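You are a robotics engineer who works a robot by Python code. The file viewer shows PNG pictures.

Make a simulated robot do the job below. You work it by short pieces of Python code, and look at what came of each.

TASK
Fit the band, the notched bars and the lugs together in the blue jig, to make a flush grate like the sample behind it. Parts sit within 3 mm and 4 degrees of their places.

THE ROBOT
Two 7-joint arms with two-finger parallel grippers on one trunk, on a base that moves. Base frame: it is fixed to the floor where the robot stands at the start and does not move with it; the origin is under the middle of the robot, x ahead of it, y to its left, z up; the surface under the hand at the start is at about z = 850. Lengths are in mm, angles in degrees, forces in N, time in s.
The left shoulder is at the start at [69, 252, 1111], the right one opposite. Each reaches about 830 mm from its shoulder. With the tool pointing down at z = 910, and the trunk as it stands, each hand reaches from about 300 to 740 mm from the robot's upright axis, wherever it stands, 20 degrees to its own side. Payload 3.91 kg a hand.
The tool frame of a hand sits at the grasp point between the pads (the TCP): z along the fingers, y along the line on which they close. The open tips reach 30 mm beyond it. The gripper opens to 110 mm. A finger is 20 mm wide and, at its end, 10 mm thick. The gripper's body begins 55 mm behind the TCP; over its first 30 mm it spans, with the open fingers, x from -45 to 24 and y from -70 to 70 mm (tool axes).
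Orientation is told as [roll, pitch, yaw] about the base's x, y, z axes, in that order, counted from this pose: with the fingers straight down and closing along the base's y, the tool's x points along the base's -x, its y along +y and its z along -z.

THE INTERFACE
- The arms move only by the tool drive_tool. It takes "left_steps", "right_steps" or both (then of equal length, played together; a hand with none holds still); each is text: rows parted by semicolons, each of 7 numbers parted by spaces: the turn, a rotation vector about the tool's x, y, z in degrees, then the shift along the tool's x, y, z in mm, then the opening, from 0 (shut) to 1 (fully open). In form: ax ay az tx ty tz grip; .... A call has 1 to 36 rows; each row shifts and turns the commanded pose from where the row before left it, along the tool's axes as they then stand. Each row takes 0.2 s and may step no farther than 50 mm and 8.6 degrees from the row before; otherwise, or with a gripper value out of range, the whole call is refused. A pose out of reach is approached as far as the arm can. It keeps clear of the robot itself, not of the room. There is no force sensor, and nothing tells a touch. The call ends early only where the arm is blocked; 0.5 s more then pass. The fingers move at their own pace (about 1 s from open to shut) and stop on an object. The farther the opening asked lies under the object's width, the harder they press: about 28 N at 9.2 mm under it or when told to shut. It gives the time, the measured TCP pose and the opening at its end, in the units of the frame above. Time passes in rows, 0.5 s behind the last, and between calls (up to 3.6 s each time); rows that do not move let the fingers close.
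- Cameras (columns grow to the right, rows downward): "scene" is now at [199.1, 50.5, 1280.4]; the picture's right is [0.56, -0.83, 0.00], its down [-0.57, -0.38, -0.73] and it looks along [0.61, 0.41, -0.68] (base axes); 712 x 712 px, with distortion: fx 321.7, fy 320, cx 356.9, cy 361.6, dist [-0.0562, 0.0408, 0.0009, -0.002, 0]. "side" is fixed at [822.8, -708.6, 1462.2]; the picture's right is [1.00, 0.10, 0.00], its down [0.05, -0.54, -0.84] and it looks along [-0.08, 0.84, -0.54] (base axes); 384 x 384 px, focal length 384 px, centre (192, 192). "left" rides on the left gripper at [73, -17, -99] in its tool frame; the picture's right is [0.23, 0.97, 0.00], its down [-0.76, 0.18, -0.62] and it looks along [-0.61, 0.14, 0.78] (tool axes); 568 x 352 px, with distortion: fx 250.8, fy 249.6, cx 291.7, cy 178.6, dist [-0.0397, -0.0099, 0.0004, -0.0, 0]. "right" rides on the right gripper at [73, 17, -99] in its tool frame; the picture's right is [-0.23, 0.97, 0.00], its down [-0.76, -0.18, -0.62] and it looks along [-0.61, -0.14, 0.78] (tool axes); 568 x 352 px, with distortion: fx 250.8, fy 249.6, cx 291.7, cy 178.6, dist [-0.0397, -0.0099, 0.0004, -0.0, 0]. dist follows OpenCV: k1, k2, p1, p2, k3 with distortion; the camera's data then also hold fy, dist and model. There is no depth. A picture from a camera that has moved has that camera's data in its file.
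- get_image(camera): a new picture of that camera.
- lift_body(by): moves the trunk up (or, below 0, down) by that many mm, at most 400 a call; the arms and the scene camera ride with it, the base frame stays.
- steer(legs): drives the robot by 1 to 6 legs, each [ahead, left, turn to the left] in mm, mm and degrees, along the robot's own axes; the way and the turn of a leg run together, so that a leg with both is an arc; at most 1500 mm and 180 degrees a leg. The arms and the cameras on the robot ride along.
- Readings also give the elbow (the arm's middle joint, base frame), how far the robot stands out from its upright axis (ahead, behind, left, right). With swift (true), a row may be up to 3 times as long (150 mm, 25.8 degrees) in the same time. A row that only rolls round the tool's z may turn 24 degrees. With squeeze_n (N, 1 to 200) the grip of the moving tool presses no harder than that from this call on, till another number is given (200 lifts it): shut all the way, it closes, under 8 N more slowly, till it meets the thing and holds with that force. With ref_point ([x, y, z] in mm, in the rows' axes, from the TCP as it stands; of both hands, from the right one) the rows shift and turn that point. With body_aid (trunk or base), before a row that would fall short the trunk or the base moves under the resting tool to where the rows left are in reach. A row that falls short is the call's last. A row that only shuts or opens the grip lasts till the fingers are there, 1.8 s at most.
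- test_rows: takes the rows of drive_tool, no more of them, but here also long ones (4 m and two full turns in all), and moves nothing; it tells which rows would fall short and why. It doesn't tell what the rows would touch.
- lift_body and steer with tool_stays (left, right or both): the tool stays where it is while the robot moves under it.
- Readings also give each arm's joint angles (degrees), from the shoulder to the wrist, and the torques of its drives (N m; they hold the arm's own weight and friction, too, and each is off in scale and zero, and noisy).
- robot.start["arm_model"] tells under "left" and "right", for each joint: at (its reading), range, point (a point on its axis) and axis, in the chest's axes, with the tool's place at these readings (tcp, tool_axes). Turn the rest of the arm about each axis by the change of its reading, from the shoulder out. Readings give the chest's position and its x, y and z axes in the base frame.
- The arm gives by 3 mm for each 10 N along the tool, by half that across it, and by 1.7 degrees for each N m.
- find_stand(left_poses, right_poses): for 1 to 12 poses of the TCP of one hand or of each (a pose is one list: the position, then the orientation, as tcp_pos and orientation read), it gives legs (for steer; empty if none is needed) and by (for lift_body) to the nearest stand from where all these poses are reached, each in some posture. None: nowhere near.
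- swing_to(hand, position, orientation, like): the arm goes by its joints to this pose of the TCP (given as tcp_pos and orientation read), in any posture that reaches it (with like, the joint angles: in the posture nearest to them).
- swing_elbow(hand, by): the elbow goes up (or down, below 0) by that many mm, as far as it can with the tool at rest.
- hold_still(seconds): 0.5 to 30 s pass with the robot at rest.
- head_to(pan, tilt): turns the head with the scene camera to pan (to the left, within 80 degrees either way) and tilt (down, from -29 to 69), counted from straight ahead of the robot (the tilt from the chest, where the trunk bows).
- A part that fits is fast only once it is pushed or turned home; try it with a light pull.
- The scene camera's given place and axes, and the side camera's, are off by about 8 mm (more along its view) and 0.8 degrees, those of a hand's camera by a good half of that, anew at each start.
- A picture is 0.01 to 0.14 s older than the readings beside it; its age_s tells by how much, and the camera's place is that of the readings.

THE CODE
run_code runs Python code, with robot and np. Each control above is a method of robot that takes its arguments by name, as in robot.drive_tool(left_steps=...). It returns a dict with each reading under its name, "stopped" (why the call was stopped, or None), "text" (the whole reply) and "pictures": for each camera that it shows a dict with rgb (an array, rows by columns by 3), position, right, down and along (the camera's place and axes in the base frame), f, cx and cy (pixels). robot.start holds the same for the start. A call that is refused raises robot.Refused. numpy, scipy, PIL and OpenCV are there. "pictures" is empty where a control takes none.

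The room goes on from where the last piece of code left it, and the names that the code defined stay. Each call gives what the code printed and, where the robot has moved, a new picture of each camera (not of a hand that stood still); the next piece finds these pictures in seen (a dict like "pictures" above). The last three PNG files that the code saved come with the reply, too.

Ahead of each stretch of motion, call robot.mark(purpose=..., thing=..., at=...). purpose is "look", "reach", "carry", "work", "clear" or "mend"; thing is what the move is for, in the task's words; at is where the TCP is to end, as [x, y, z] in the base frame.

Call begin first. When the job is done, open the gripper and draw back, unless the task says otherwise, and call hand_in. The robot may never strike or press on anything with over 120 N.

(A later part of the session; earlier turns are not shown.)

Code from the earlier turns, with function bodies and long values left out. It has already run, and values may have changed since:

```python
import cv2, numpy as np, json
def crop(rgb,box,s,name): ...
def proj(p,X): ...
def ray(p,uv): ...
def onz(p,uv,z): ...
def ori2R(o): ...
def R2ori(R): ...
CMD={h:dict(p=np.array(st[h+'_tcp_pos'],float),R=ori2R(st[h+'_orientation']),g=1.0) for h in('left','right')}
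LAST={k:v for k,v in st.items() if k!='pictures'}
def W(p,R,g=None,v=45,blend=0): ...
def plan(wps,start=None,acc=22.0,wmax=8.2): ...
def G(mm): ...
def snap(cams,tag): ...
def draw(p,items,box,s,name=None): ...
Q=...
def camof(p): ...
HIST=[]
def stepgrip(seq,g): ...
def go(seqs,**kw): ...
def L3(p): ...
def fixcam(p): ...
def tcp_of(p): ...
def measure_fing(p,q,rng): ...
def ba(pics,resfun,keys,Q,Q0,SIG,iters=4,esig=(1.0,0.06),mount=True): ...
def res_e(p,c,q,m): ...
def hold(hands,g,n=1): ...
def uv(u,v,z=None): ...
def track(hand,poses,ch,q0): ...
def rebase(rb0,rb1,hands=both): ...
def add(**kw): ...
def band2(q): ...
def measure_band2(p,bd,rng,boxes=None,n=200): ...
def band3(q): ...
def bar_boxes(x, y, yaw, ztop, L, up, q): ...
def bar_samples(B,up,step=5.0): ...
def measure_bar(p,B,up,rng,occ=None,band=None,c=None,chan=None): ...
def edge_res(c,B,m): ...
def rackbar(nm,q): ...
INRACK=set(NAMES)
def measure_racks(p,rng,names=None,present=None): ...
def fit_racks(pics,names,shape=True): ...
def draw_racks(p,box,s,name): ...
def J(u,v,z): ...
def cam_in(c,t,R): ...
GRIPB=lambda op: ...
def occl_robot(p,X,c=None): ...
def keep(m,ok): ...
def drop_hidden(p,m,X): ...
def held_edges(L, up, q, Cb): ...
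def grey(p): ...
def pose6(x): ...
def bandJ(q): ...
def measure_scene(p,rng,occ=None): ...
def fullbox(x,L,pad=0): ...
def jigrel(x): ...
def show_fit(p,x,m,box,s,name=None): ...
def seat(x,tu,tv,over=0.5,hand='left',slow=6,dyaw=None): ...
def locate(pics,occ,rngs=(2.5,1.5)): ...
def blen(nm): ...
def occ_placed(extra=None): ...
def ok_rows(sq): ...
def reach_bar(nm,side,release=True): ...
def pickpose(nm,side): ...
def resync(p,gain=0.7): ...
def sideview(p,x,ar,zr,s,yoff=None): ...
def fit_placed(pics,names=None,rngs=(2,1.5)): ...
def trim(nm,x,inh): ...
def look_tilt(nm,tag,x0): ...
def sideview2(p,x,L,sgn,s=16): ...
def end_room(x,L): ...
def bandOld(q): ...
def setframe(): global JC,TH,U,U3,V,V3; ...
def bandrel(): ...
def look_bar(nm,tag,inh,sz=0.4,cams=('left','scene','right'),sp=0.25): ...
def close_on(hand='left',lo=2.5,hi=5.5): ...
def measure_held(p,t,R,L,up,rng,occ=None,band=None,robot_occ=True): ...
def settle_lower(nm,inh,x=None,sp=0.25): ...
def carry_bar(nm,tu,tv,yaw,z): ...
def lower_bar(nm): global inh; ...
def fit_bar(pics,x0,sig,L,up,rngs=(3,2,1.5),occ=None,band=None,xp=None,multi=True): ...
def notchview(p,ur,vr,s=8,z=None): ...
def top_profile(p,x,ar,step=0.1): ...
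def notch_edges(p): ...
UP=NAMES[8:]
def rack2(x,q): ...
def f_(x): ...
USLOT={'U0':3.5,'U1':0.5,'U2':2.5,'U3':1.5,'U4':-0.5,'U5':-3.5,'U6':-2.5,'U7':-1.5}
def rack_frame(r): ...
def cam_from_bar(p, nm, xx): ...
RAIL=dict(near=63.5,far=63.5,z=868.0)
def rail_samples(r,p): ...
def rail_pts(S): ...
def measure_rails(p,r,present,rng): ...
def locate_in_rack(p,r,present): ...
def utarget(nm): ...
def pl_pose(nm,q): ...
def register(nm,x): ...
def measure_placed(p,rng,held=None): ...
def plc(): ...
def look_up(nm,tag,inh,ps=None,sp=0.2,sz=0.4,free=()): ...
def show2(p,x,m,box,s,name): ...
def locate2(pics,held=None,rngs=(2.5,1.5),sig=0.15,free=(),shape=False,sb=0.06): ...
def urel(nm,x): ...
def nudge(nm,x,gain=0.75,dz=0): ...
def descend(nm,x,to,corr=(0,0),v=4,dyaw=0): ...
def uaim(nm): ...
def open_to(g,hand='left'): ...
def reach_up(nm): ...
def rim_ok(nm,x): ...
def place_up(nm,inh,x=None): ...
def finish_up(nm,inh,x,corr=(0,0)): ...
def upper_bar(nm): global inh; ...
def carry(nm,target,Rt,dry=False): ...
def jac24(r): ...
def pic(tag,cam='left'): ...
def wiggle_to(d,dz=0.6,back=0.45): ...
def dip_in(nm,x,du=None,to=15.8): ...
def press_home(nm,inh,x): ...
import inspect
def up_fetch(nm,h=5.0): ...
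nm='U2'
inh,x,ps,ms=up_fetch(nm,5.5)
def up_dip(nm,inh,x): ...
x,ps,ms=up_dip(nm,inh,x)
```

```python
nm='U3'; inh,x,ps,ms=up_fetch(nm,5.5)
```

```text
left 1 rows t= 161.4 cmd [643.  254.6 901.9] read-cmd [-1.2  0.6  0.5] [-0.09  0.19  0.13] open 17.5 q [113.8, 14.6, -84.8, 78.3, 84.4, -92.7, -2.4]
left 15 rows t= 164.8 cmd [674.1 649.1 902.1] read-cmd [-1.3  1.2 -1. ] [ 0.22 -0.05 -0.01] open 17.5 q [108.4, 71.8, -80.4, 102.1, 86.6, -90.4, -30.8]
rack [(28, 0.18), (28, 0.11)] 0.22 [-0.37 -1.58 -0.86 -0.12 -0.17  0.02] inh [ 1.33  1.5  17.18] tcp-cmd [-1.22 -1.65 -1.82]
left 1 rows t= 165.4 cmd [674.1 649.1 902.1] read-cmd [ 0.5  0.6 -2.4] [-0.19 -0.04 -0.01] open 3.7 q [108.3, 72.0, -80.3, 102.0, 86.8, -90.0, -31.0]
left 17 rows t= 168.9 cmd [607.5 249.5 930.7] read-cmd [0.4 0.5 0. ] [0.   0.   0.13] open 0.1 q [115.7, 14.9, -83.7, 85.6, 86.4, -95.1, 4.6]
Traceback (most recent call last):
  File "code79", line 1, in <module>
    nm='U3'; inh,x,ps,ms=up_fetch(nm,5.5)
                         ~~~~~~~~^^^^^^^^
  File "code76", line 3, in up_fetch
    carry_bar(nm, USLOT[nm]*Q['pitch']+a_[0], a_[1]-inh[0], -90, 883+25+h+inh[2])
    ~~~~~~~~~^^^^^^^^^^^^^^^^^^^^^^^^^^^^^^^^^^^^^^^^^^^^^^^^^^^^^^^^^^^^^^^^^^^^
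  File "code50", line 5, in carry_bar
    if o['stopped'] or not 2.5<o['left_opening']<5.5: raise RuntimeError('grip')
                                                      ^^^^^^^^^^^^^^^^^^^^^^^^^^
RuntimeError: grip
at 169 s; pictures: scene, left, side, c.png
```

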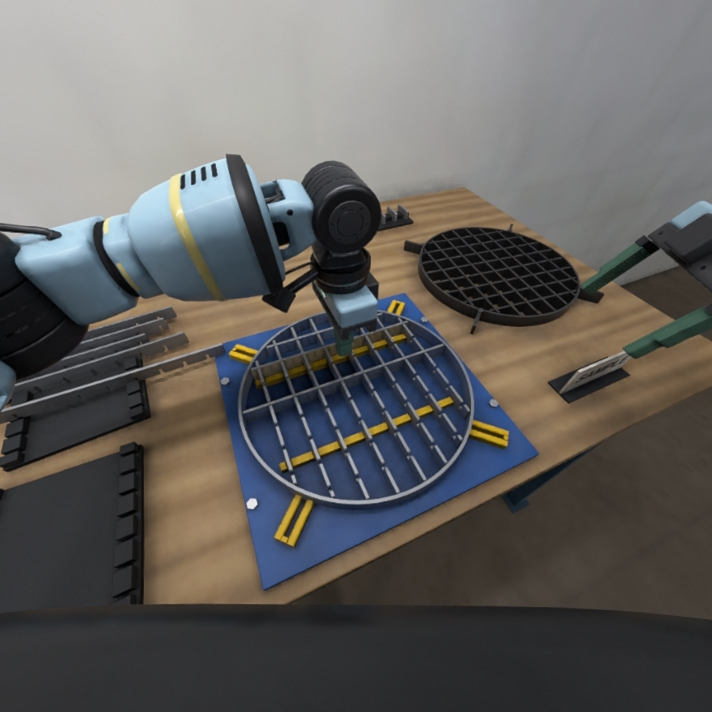

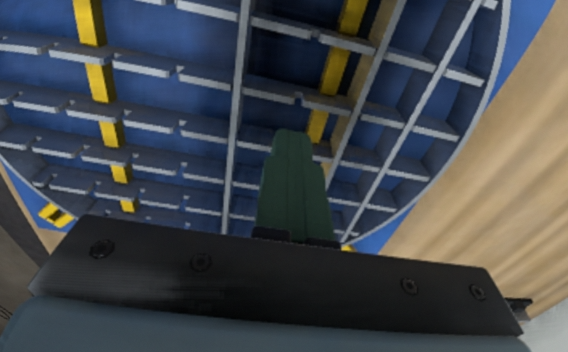

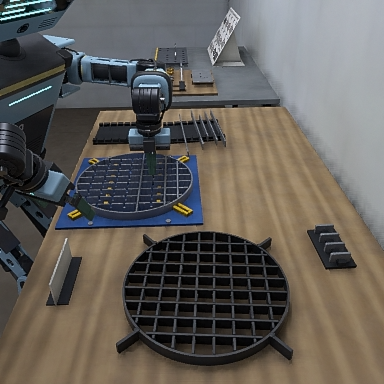

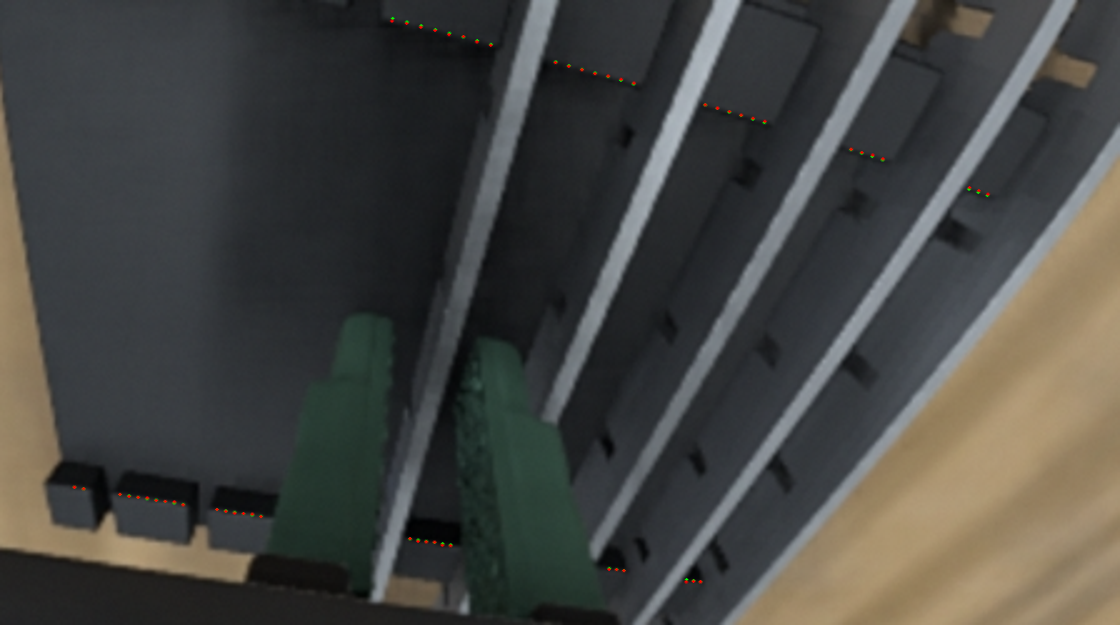

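```python
S=snap(('scene','side','left','right'),'dropU3')
crop(S['scene']['rgb'],(0,280,280,480),5,'a.png'); crop(S['side']['rgb'],(140,95,250,175),11,'b.png')
for h in HIST[-4:]:
    print({k:v for k,v in h[2].items() if k in('time','left_tcp_pos','left_orientation','left_opening') or 'torque' in k and 'left' in k})
print(LAST['text'] if 'text' in LAST else LAST.keys())
```

```text
{'time': 161.4, 'left_tcp_pos': [641.8, 255.2, 902.4], 'left_orientation': [-0.2, -0.1, -82.0], 'left_opening': 17.5, 'left_joint torques': [19.59, -0.53, 7.38, -0.25, -0.09, -0.18, 0.02]}
{'time': 164.8, 'left_tcp_pos': [672.8, 650.3, 901.1], 'left_orientation': [0.1, 0.2, -77.1], 'left_opening': 17.5, 'left_joint torques': [12.42, 2.31, 7.41, -0.01, -0.16, -0.1, 0.08]}
{'time': 165.4, 'left_tcp_pos': [674.6, 649.7, 899.7], 'left_orientation': [0.0, -0.2, -77.1], 'left_opening': 3.7, 'left_joint torques': [11.7, 1.98, 7.21, 0.97, 0.15, -0.26, 0.11]}
{'time': 168.9, 'left_tcp_pos': [607.9, 250.0, 930.7], 'left_orientation': [0.0, 0.0, -82.0], 'left_opening': 0.1, 'left_joint torques': [18.99, 0.04, 7.55, 0.39, -0.17, -0.09, 0.06]}
time: 168.9
left_tcp_pos: [607.9, 250.0, 930.7]
left_orientation: [0.0, 0.0, -82.0]
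left_opening: 0.1
left_joint angles: [115.7, 14.9, -83.7, 85.6, 86.4, -95.1, 4.6]
left_joint torques: [18.99, 0.04, 7.55, 0.39, -0.17, -0.09, 0.06]
left_elbow: [558.3, 553.4, 1094.0]
right_tcp_pos: [488.7, -86.5, 1018.1]
right_orientation: [-0.1, -30.2, 71.8]
right_opening: 110.1
right_joint angles: [119.7, 66.2, -78.6, 95.7, 116.9, -85.5, -56.8]
right_joint torques: [16.79, -0.68, 6.84, 0.53, 0.64, 0.36, -0.22]
right_elbow: [159.3, -219.0, 1117.1]
left joints allow a turn about the tool's z of: [170.0, -170.0]
trunk travel left (down, up): [-374.0, 140.0]
robot x, y, heading: [89.9, 372.9, -16.2]
stands out: [590.0, 300.0, 374.0, 613.0]
chest position: [139.9, 355.7, 1119.3]
chest axes: [[0.8395, -0.2453, -0.4847], [0.2805, 0.9599, 0.0], [0.4653, -0.136, 0.8747]]
head pan, tilt: [0.0, 49.9]
at 169 s; pictures: a.png, b.png
```

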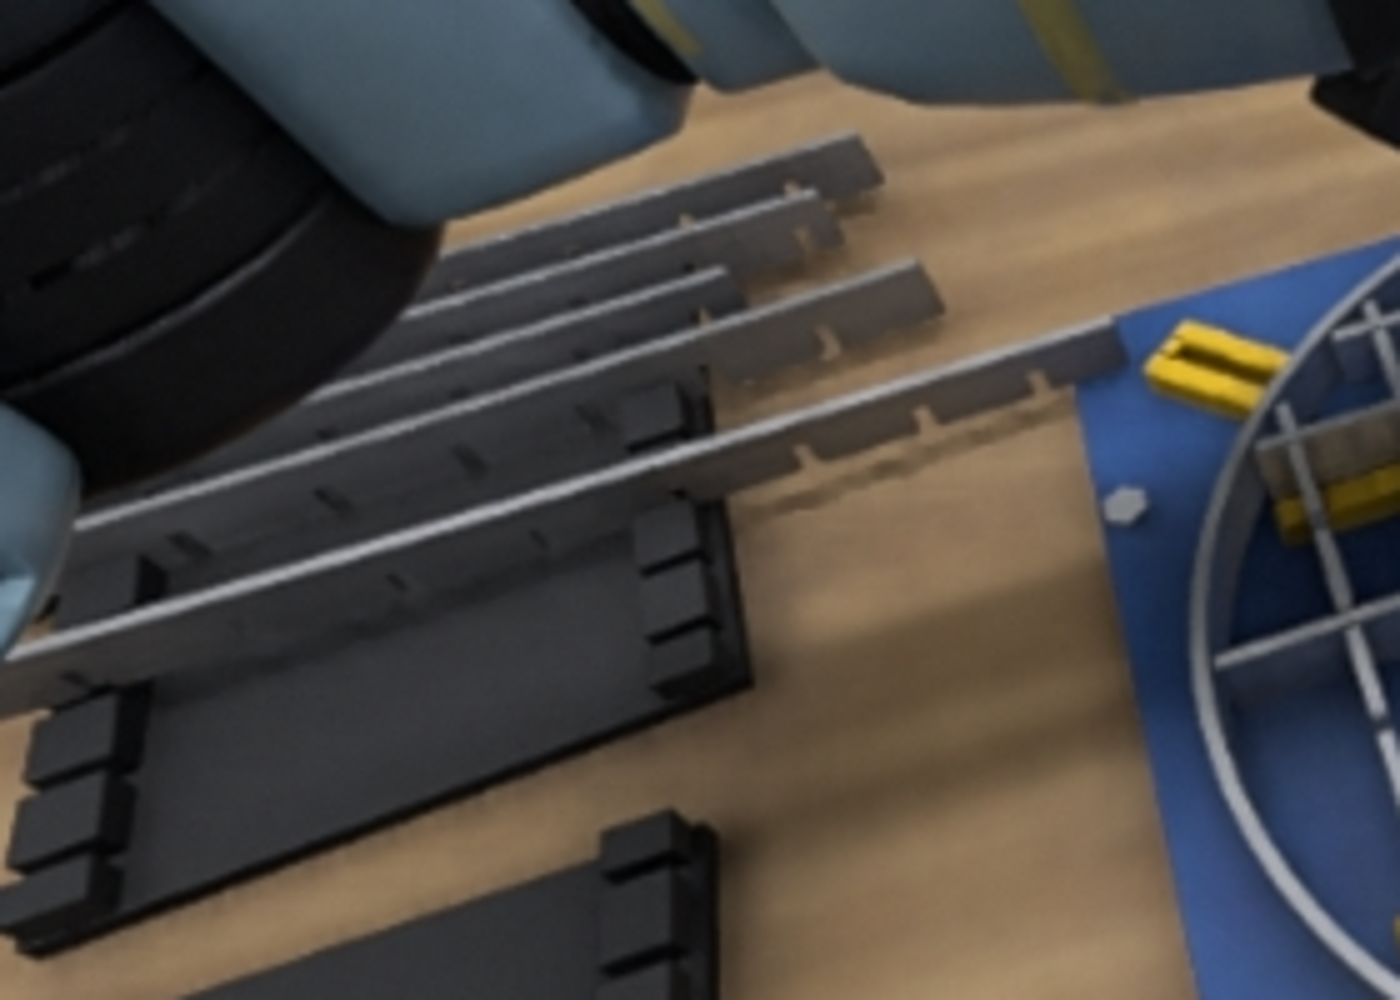

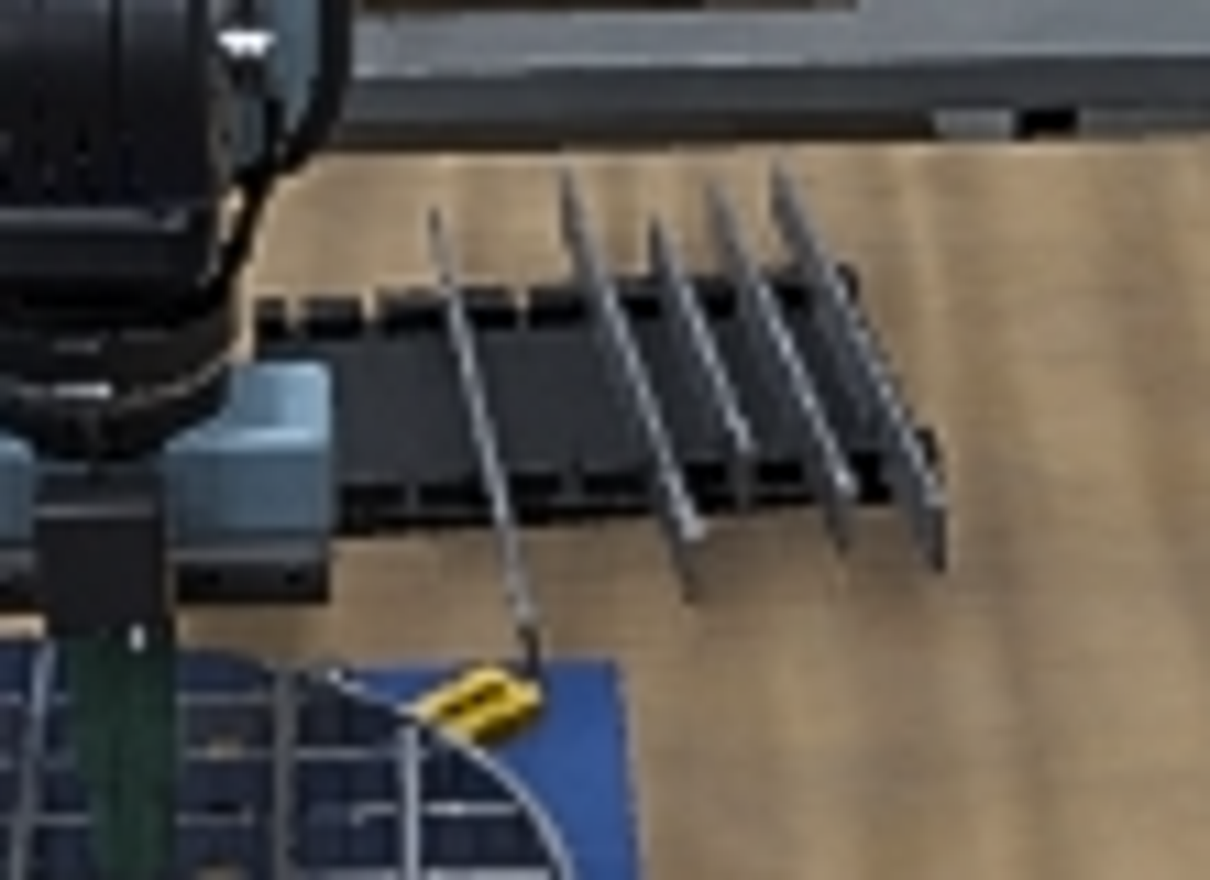

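```python
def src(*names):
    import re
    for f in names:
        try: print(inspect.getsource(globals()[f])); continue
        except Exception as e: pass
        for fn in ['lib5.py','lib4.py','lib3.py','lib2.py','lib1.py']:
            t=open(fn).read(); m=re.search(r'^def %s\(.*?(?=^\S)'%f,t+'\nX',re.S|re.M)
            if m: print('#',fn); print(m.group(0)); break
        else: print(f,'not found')
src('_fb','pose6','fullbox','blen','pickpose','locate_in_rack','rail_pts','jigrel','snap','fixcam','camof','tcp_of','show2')
```

```text
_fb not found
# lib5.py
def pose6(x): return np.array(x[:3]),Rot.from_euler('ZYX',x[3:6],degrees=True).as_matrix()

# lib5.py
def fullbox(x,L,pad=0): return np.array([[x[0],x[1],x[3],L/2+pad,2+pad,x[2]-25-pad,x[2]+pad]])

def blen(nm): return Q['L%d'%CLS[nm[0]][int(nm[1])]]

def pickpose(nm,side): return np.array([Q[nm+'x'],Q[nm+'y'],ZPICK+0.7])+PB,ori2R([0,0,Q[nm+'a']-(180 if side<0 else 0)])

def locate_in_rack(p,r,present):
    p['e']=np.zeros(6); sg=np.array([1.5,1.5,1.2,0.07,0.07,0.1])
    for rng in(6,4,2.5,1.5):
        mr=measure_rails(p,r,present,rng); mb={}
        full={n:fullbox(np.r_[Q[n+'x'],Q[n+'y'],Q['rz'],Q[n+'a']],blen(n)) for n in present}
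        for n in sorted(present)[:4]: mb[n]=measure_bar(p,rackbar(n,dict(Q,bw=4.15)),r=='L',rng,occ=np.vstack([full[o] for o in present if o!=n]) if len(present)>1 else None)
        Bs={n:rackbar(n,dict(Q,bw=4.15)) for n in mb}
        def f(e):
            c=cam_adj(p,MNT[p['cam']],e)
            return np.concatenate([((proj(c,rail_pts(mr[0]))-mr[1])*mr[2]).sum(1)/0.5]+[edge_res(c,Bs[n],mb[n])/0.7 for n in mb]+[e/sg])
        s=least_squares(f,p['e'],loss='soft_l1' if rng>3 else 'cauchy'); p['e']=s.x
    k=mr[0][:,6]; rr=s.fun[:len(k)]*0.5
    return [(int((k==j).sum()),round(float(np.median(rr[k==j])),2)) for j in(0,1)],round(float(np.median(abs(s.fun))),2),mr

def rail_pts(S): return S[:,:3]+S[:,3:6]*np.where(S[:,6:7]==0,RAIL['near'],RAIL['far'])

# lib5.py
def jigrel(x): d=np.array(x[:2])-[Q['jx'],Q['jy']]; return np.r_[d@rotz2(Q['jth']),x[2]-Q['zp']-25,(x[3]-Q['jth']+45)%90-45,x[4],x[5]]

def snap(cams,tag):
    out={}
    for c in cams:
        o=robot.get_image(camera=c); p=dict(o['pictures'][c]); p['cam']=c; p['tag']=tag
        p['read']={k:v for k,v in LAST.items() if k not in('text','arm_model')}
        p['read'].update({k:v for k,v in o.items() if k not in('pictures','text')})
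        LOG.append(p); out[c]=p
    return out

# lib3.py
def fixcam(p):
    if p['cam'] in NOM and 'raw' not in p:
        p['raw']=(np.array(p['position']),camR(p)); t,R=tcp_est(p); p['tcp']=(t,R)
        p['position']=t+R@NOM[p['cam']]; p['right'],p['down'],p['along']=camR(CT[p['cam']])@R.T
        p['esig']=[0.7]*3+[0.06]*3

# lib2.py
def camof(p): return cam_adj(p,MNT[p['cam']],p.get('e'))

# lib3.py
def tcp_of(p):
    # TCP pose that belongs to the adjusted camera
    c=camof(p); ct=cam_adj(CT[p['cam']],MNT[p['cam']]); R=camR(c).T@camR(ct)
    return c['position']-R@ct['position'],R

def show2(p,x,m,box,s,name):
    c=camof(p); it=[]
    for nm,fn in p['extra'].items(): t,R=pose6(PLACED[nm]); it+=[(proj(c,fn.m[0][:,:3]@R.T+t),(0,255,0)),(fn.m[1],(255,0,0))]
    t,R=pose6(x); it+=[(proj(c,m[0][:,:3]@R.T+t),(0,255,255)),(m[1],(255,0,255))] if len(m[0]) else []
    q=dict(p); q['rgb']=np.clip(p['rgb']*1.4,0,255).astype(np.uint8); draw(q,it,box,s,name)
at 169 s; pictures: none, as the robot has not moved
```

```python
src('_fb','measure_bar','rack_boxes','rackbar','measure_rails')
ps=[S['left'],S['scene']]
for p in ps: fixcam(p)
print(locate2(ps))
cs=camof(S['scene']); 
for z in (883,890,893,896): print(z,onz(cs,np.array([[222.0,343.6],[0,410.6]]),z).round(1))
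for z in (858,865,868,871): print(z,onz(cs,np.array([[225.2,352.6]]),z).round(1))
print(RAIL)
```

```text
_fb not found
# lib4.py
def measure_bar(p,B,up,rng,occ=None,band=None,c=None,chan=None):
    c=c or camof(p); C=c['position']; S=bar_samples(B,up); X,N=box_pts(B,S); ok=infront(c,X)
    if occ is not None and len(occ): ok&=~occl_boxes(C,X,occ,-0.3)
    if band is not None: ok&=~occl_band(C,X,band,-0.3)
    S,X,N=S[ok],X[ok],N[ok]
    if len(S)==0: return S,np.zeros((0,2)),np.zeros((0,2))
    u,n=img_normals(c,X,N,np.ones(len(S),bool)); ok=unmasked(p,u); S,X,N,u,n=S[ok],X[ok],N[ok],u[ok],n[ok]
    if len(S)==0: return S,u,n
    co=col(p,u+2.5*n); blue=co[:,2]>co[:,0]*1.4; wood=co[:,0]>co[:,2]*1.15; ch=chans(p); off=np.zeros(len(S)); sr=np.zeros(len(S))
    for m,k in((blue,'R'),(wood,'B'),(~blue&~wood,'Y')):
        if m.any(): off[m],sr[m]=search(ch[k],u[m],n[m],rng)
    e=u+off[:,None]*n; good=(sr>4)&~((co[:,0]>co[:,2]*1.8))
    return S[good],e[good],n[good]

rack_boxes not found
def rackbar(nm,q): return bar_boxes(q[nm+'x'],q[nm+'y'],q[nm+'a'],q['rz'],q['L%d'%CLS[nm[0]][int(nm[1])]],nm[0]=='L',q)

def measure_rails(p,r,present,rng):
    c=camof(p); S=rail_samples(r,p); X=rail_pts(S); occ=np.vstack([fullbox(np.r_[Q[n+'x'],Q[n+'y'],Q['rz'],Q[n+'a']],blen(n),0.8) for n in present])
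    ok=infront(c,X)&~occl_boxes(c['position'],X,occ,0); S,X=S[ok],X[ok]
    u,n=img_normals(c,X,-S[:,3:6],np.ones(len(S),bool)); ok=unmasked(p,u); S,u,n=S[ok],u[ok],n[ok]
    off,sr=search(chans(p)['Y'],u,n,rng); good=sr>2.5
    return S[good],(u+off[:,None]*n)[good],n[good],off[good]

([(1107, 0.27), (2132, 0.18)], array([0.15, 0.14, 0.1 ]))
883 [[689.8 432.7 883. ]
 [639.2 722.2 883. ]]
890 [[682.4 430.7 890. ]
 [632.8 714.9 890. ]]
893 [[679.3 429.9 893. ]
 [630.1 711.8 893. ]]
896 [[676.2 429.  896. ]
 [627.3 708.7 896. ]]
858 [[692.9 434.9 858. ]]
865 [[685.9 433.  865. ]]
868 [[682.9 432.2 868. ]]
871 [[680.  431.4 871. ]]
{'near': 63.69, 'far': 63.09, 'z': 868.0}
at 169 s; pictures: none, as the robot has not moved
```

```python
x0=np.array([652.8,583.6,893,99.9,0,0])
def bar_outline(x,L,step=6):
    t,R=pose6(x); s=np.arange(-L/2,L/2+0.01,L/round(L/step)); P=[]
    for y,z in((2,0),(-2,0),(2,-25)): P+=[[a,y,z] for a in s]
    for e in(-1,1):
        for z in np.arange(-25,0,4): P+=[[e*L/2,2,z]]
    return np.array(P)@R.T+t
xx,s_,ms=fit_bar([S['scene']],x0,[3,3,0.4,2,0.3,3],blen('U3'),False,multi=False,rngs=(3,2,1.5)); print(xx,s_,len(ms[0][0]))
it=[(proj(cs,bar_outline(xx,blen('U3'))),(0,255,0))]+[(proj(cs,bar_outline(np.r_[Q[n+'x'],Q[n+'y'],Q['rz'],Q[n+'a'],0,0],blen(n))),(255,0,0)) for n in('U4','U5','U6','U7')]
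draw(S['scene'],it,(0,290,240,450),6,'a.png')
c2=camof(S['side'])
it=[(proj(c2,bar_outline(xx,blen('U3'),15)),(0,255,0))]+[(proj(c2,bar_outline(np.r_[Q[n+'x'],Q[n+'y'],Q['rz'],Q[n+'a'],0,0],blen(n),15)),(255,0,0)) for n in('U4','U5','U6','U7')]
draw(S['side'],it,(160,100,240,170),14,'b.png')
```

```text
[653.02 582.16 892.95 100.17  -0.    -9.2 ] [0.42 0.48 0.39 0.35 0.29 1.1 ] 222
at 169 s; pictures: a.png, b.png
```

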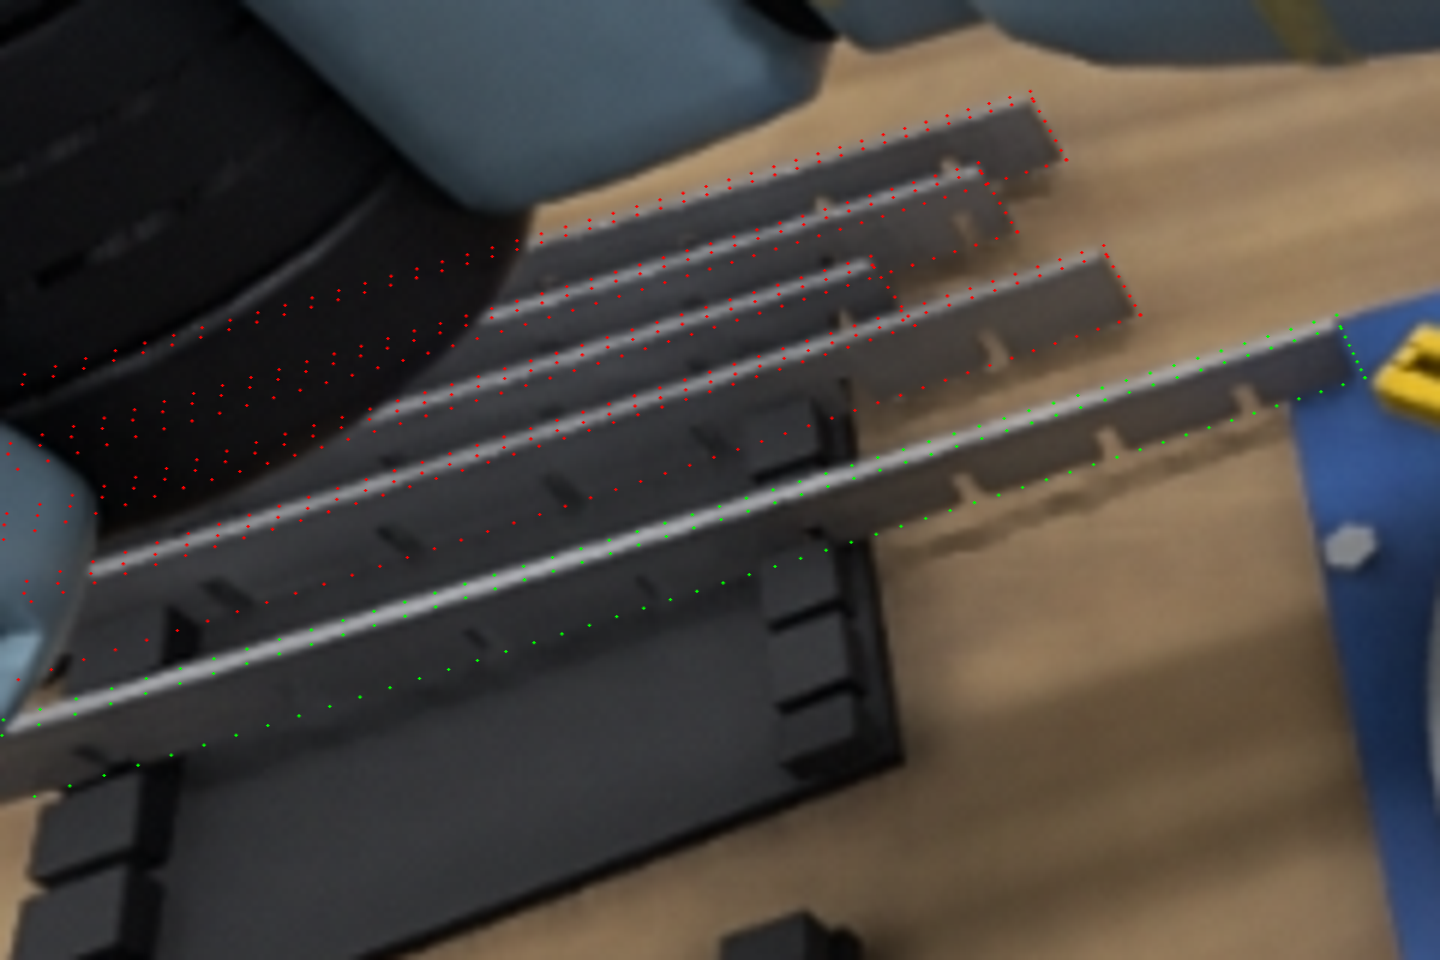

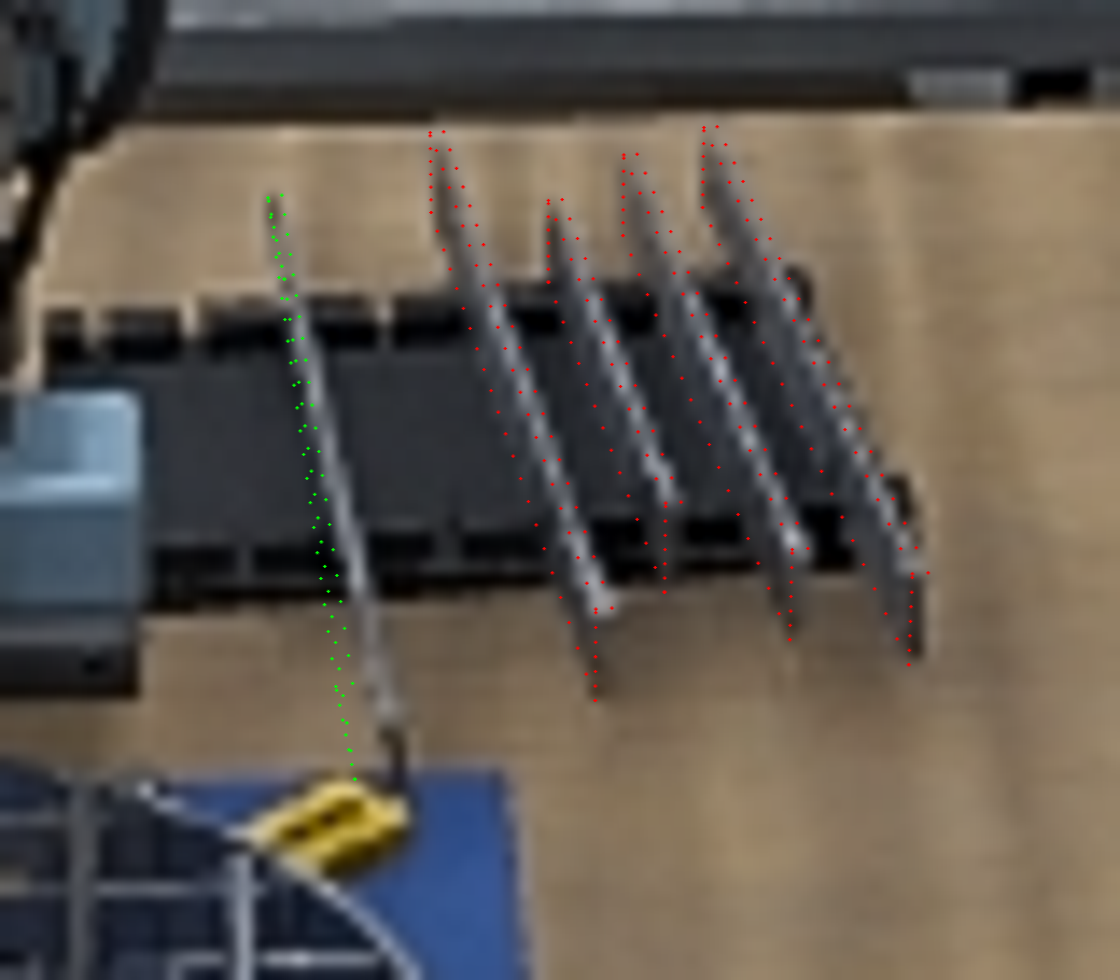

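```python
def tri(cams,us):
    A=np.zeros((3,3)); b=np.zeros(3)
    for c,u in zip(cams,us):
        d=ray(c,np.array([u]))[0]; d/=np.linalg.norm(d); M=np.eye(3)-np.outer(d,d); A+=M; b+=M@c['position']
    X=np.linalg.solve(A,b); return X,[ (proj(c,X)-u).round(2) for c,u in zip(cams,us)]
print(tri([cs,c2],[np.array([222.0,343.6]),np.array([187.3,150.6])]))
print('U4 check',tri([cs,c2],[np.array([183.4,332.0]),np.array([202.7,143.0])]), pose6(np.r_[Q['U4x'],Q['U4y'],Q['rz'],Q['U4a'],0,0])[1]@[-blen('U4')/2,0,0]+[Q['U4x'],Q['U4y'],Q['rz']])
x0=np.array([657,585,892,102.3,-3.4,0])
xx,s_,ms=fit_bar([S['scene']],x0,[3,3,1,2,0.5,3],blen('U3'),False,multi=False,rngs=(3,2,1.5)); print(xx,s_,len(ms[0][0]))
it=[(proj(cs,bar_outline(xx,blen('U3'))),(0,255,0))]
draw(S['scene'],it,(0,290,240,450),6,'a.png')
it=[(proj(c2,bar_outline(xx,blen('U3'),15)),(0,255,0))]
draw(S['side'],it,(160,100,240,170),14,'b.png')
t,R=pose6(xx); print(np.array([[-155.6,0,-25],[0,0,-25],[155.6,0,-25]])@R.T+t)
```

```text
(array([690.28, 432.99, 882.97]), [array([-0.15, -0.2 ]), array([-0.08,  0.09])])
U4 check (array([736.82, 496.45, 882.03]), [array([-0.17, -0.22]), array([-0.09,  0.11])]) [736.96 495.35 883.1 ]
[654.82 582.48 891.29 103.72  -3.29  -8.55] [0.42 1.01 0.92 0.54 0.48 1.14] 220
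[[694.94 433.83 857.67]
 [658.1  584.74 866.61]
 [621.25 735.65 875.55]]
at 169 s; pictures: a.png, b.png
```

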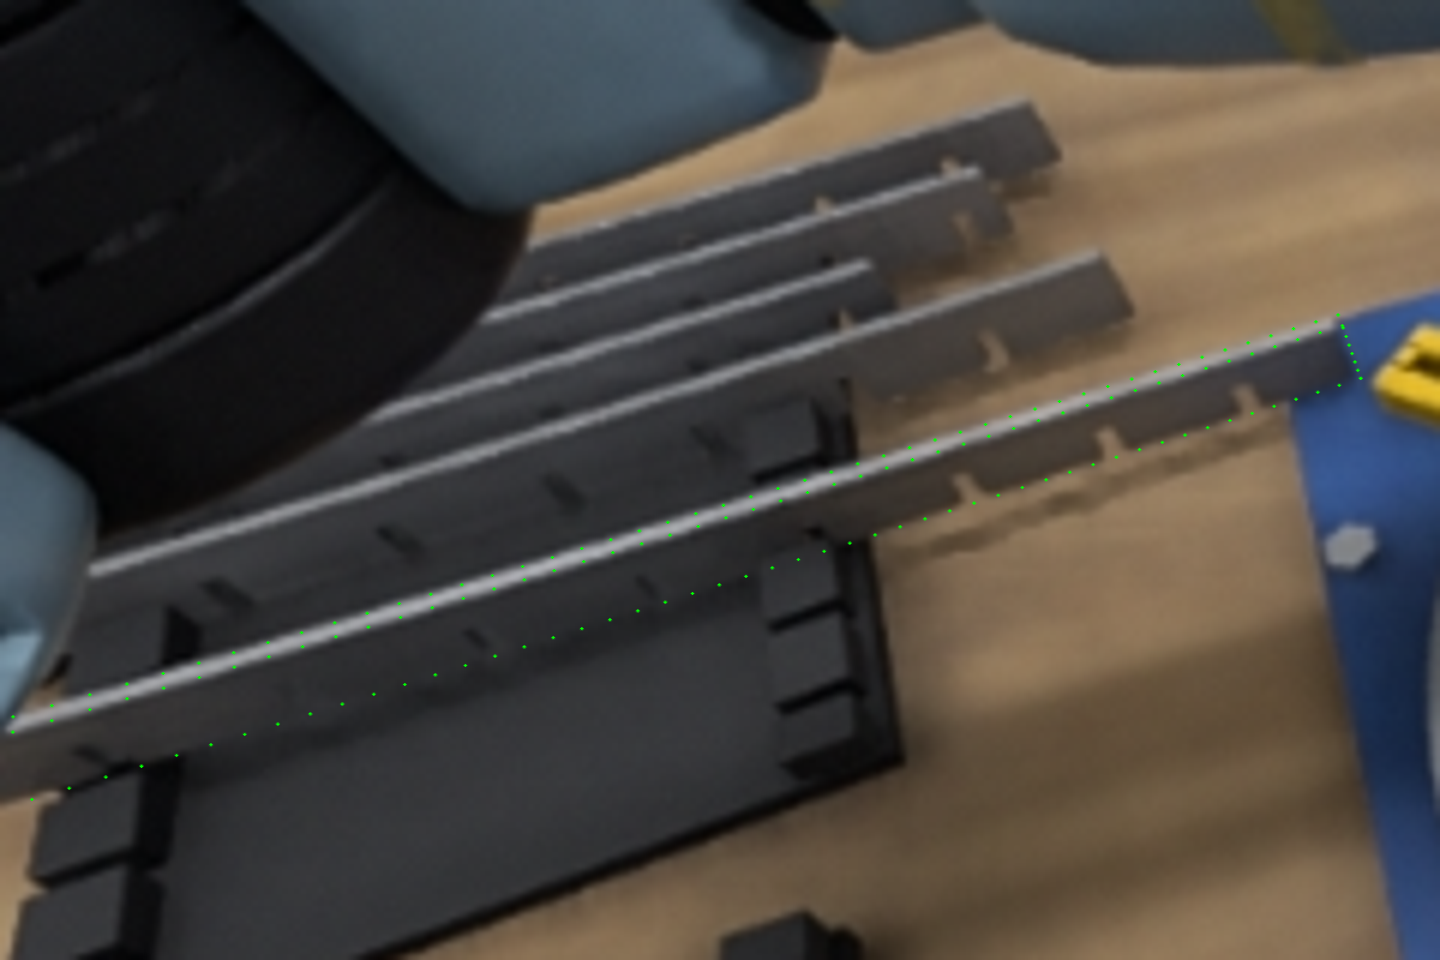

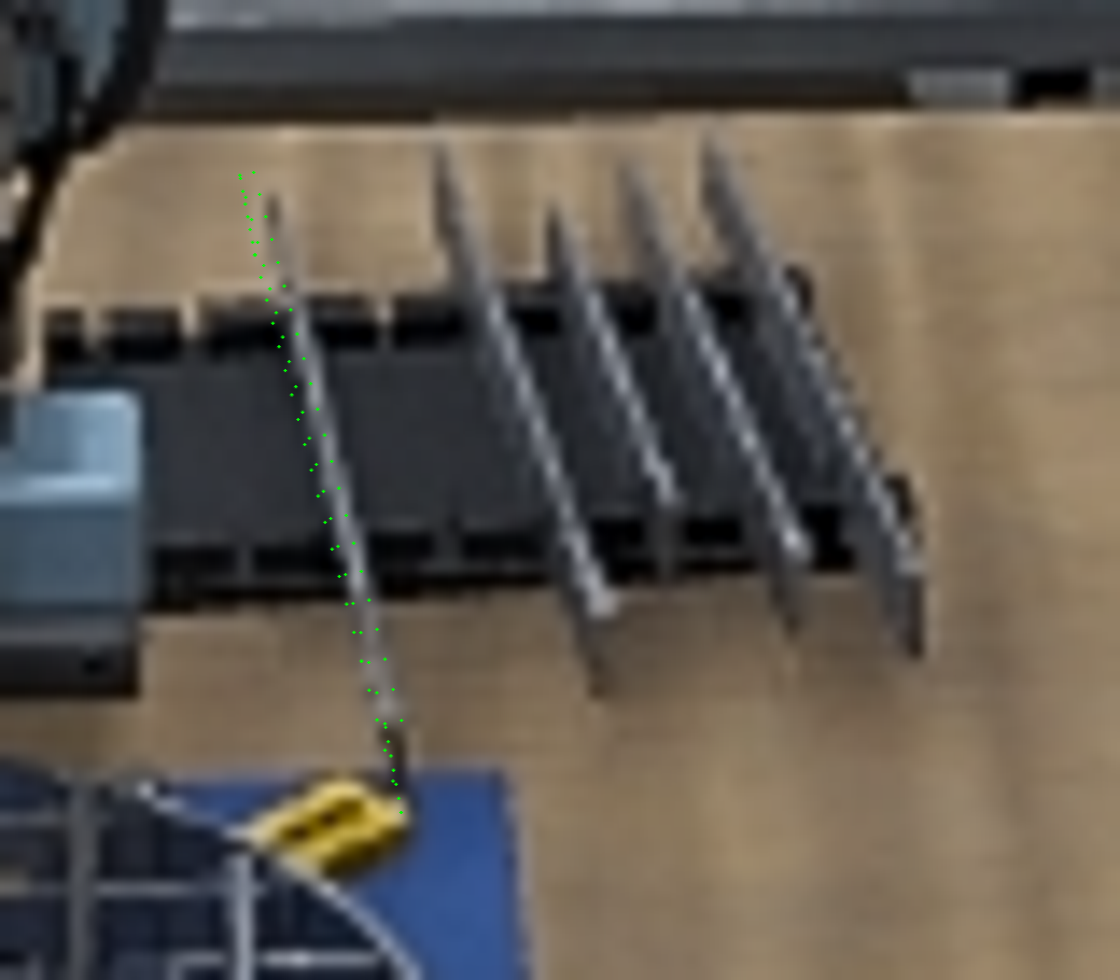

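```python
x0=np.array([658,585,888.5,101.8,-2.03,-9])
xx,s_,ms=fit_bar([S['scene']],x0,[3,3,0.3,2,0.1,3],blen('U3'),False,multi=False,rngs=(3,2,1.5)); print(xx,s_,len(ms[0][0]))
it=[(proj(c2,bar_outline(xx,blen('U3'),15)),(0,255,0))]
draw(S['side'],it,(160,100,240,170),14,'b.png')
t,R=pose6(xx); print(np.array([[-155.6,0,-25],[0,0,-25],[155.6,0,-25]])@R.T+t)
a=R[:,0]; n=np.array([np.cos(np.radians(12.91)),np.sin(np.radians(12.91)),0]); al=np.array([-n[1],n[0],0])
c0=np.array([Q['U2x'],Q['U2y'],0])
for s in(-20,-10,0,10,120,130,140):
    P=np.array([[s,0,-25],[s,0,-20],[s,0,0]])@R.T+t
    print(s,[(round((p-c0)@al,1),round((p-c0)@n,1),round(p[2],1)) for p in P])
```

```text
[657.7  583.97 888.38 102.33  -2.03  -9.69] [0.38 0.3  0.3  0.2  0.1  1.1 ] 222
[[694.83 433.81 858.25]
 [661.62 585.72 863.75]
 [628.41 737.64 869.26]]
-20 [(np.float64(-79.0), np.float64(0.5), np.float64(863.0)), (np.float64(-79.1), np.float64(-0.4), np.float64(868.0)), (np.float64(-79.8), np.float64(-3.7), np.float64(887.7))]
-10 [(np.float64(-69.0), np.float64(0.6), np.float64(863.4)), (np.float64(-69.1), np.float64(-0.3), np.float64(868.3)), (np.float64(-69.8), np.float64(-3.6), np.float64(888.0))]
0 [(np.float64(-59.0), np.float64(0.7), np.float64(863.8)), (np.float64(-59.2), np.float64(-0.2), np.float64(868.7)), (np.float64(-59.8), np.float64(-3.5), np.float64(888.4))]
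10 [(np.float64(-49.0), np.float64(0.8), np.float64(864.1)), (np.float64(-49.2), np.float64(-0.1), np.float64(869.0)), (np.float64(-49.8), np.float64(-3.4), np.float64(888.7))]
120 [(np.float64(60.9), np.float64(1.9), np.float64(868.0)), (np.float64(60.8), np.float64(1.0), np.float64(872.9)), (np.float64(60.1), np.float64(-2.3), np.float64(892.6))]
130 [(np.float64(70.9), np.float64(2.0), np.float64(868.4)), (np.float64(70.8), np.float64(1.1), np.float64(873.3)), (np.float64(70.1), np.float64(-2.2), np.float64(893.0))]
140 [(np.float64(80.9), np.float64(2.1), np.float64(868.7)), (np.float64(80.8), np.float64(1.2), np.float64(873.6)), (np.float64(80.1), np.float64(-2.1), np.float64(893.3))]
at 169 s; pictures: b.png
```

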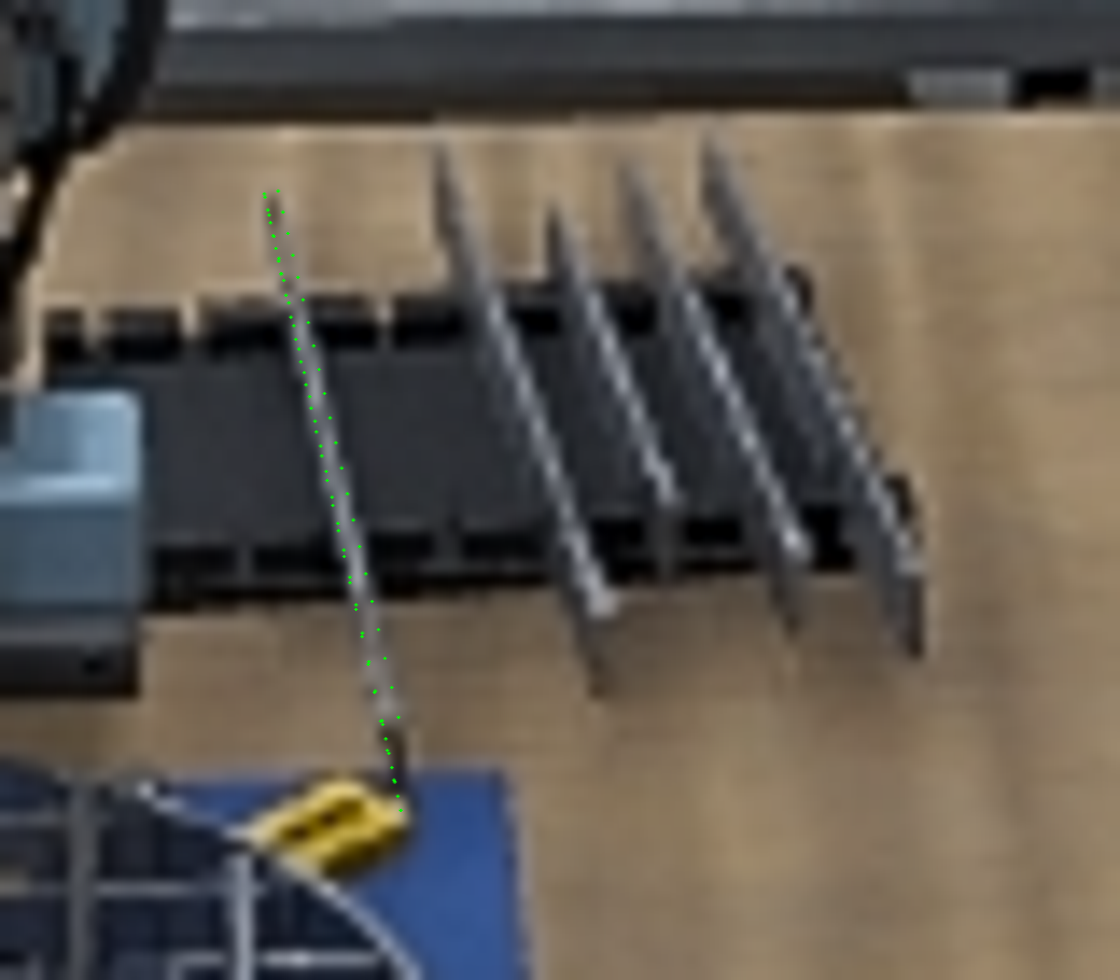

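```python
xU3=xx.copy(); t,R=pose6(xU3); bot=t+R@[0,0,-25]
Rb=pose6(np.r_[0,0,0,xU3[3],xU3[4],0])[1]; Rb0=pose6(np.r_[0,0,0,xU3[3],0,0])[1]
Rp=Rb@Rb0.T@ori2R([0,0,xU3[3]-180]); pp=bot+Rb@[0,0.3,25+17.0]+[0.5,0.8,0.8]
p0,Ra=CMD['left']['p'],CMD['left']['R']
sq=plan({'left':[W(np.r_[p0[:2]+0.15*(pp[:2]-p0[:2]),950],Ra,blend=25),W(np.r_[pp[:2],950],Rp,blend=14),W(pp,Rp,v=12)]})
sq['left']=stepgrip(sq['left'],G(26)); ok_rows(sq); print(pp,R2ori(Rp))
robot.mark(purpose='mend',thing='notched bar',at=L3(pp)); o=go(sq)
S=snap(('left','scene','side'),'reU3'); p=S['left']; fixcam(p)
INRACK.discard('U3')
a_,b_,mr=locate_in_rack(p,'U',[n for n in UP if n in INRACK]); tt,Rr=tcp_of(p); print(a_,b_,p['e'],tt-CMD['left']['p'],Rr.T@(t-tt))
q=dict(p); q['rgb']=np.clip(p['rgb']*1.3,0,255).astype(np.uint8)
draw(q,[(proj(camof(p),rail_pts(mr[0])),(0,255,0)),(mr[1],(255,0,0)),(proj(camof(p),bar_outline(xU3,blen('U3'),3)),(0,255,255))],(120,0,568,280),3,'c.png')
```

```text
[662.14 585.01 906.53] [  0.     2.03 -77.67]
left 13 rows t= 172.0 cmd [662.1 585.  906.5] read-cmd [-1.4  2.5 -1. ] [ 0.05  0.11 -0.23] open 25.9 q [110.4, 64.7, -82.1, 105.7, 86.0, -93.2, -20.9]
[(0, nan), (34, 0.01)] 0.16 [-0.19 -0.29  0.01 -0.17 -0.01  0.04] [-1.87  0.98 -1.36] [-2.   -2.89 16.74]
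at 172 s; pictures: scene, left, side, c.png
```

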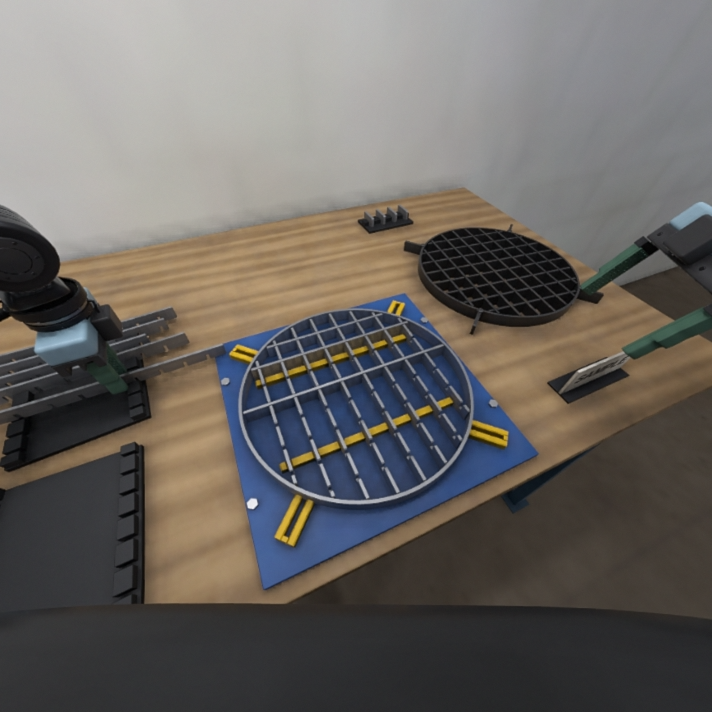

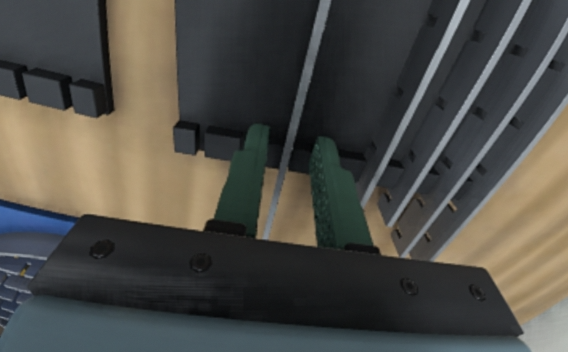

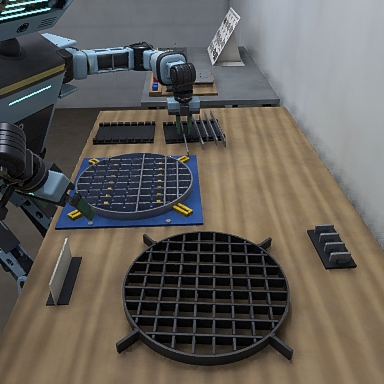

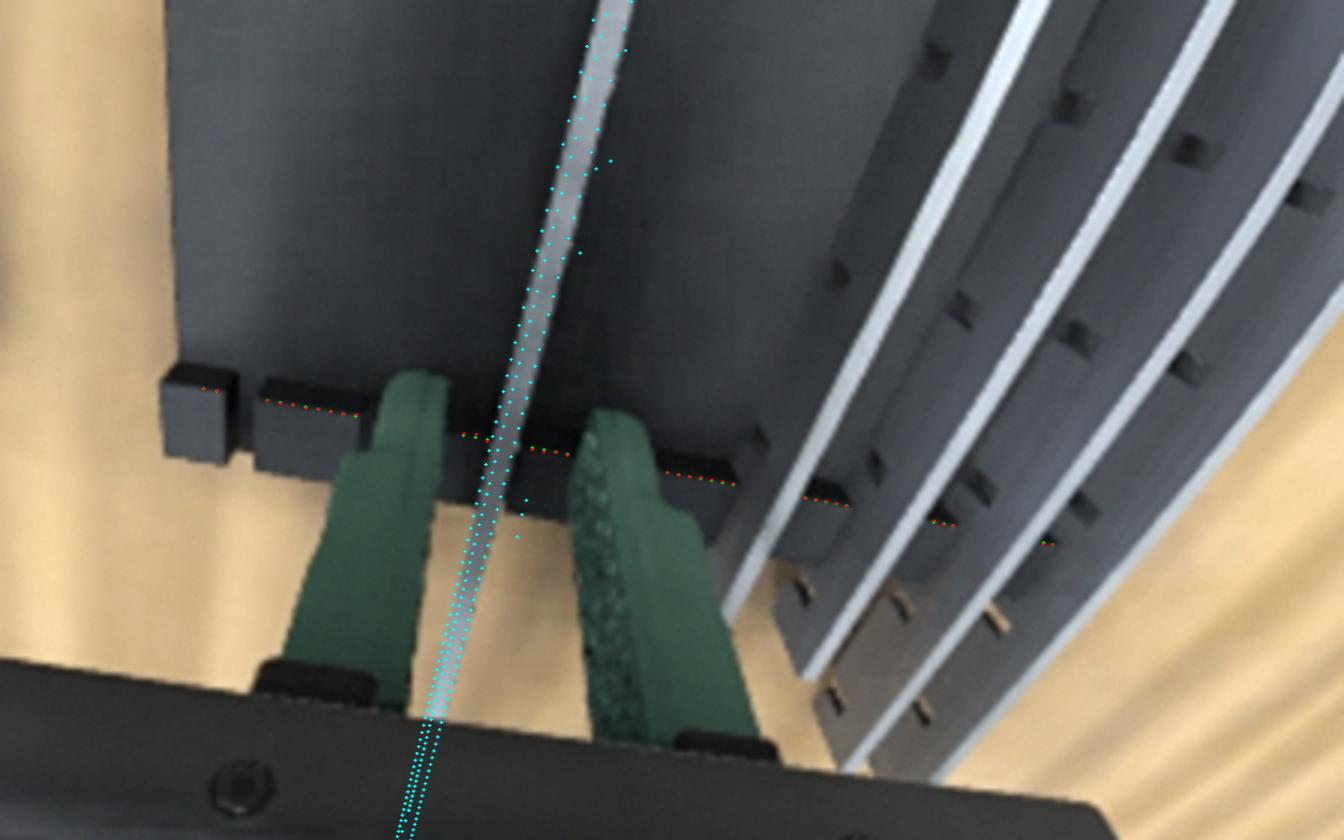

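```python
close_on()
S=snap(('left','scene','side'),'reU3b'); p=S['left']; fixcam(p)
a_,b_,mr=locate_in_rack(p,'U',[n for n in UP if n in INRACK]); tt,Rr=tcp_of(p); print(a_,b_,p['e'],tt-CMD['left']['p'],R2ori(Rr))
print(locate2([S['scene']]))
e=R2ori(Rr); x0=np.r_[tt+Rr@[-2,0,16.7],e[2],e[1],e[0]]
x,s_,ms=fit_bar([p,S['scene']],x0,[1,2,1.5,0.3,1,1],blen('U3'),False,multi=False,rngs=(3,2,1.5)); print(x0,x,s_,Rr.T@(x[:3]-tt))
xs,ss,_=fit_bar([S['scene']],x,[0.2,2,0.3,0.1,0.2,0.3],blen('U3'),False,multi=False,rngs=(3,2,1.5)); print(xs,ss,Rr.T@(xs[:3]-tt))
draw(S['scene'],[(proj(camof(S['scene']),bar_outline(x,blen('U3'))),(0,255,0))],(0,290,240,450),6,'a.png')
draw(S['side'],[(proj(camof(S['side']),bar_outline(x,blen('U3'),15)),(0,255,0))],(160,100,240,170),14,'b.png')
q=dict(p); q['rgb']=np.clip(p['rgb']*1.3,0,255).astype(np.uint8)
draw(q,[(proj(camof(p),bar_outline(x,blen('U3'),3)),(0,255,255))],(120,0,568,280),3,'c.png')
```

```text
left 1 rows t= 172.5 cmd [662.1 585.  906.5] read-cmd [-1.2  2.6 -1. ] [ 0.07  0.02 -0.23] open 3.8 q [110.4, 64.7, -82.1, 105.7, 85.9, -93.2, -20.9]
[(0, nan), (32, 0.03)] 0.15 [-0.11 -0.58 -0.24 -0.12 -0.    0.14] [-1.42  0.94 -1.65] [ -0.08   1.99 -77.75]
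([(2644, 0.18)], array([0.26, 0.33, 0.29]))
[661.   584.56 888.12 -77.75   1.99  -0.08] [661.01 584.72 887.65 -77.81   2.14   0.43] [0.36 0.18 0.23 0.19 0.2  0.81] [-1.86  0.04 17.17]
[660.99 584.72 887.66 -77.82   2.14   0.47] [0.18 0.35 0.29 0.09 0.11 0.29] [-1.86  0.02 17.16]
at 173 s; pictures: scene, left, side, a.png, b.png, c.png
```

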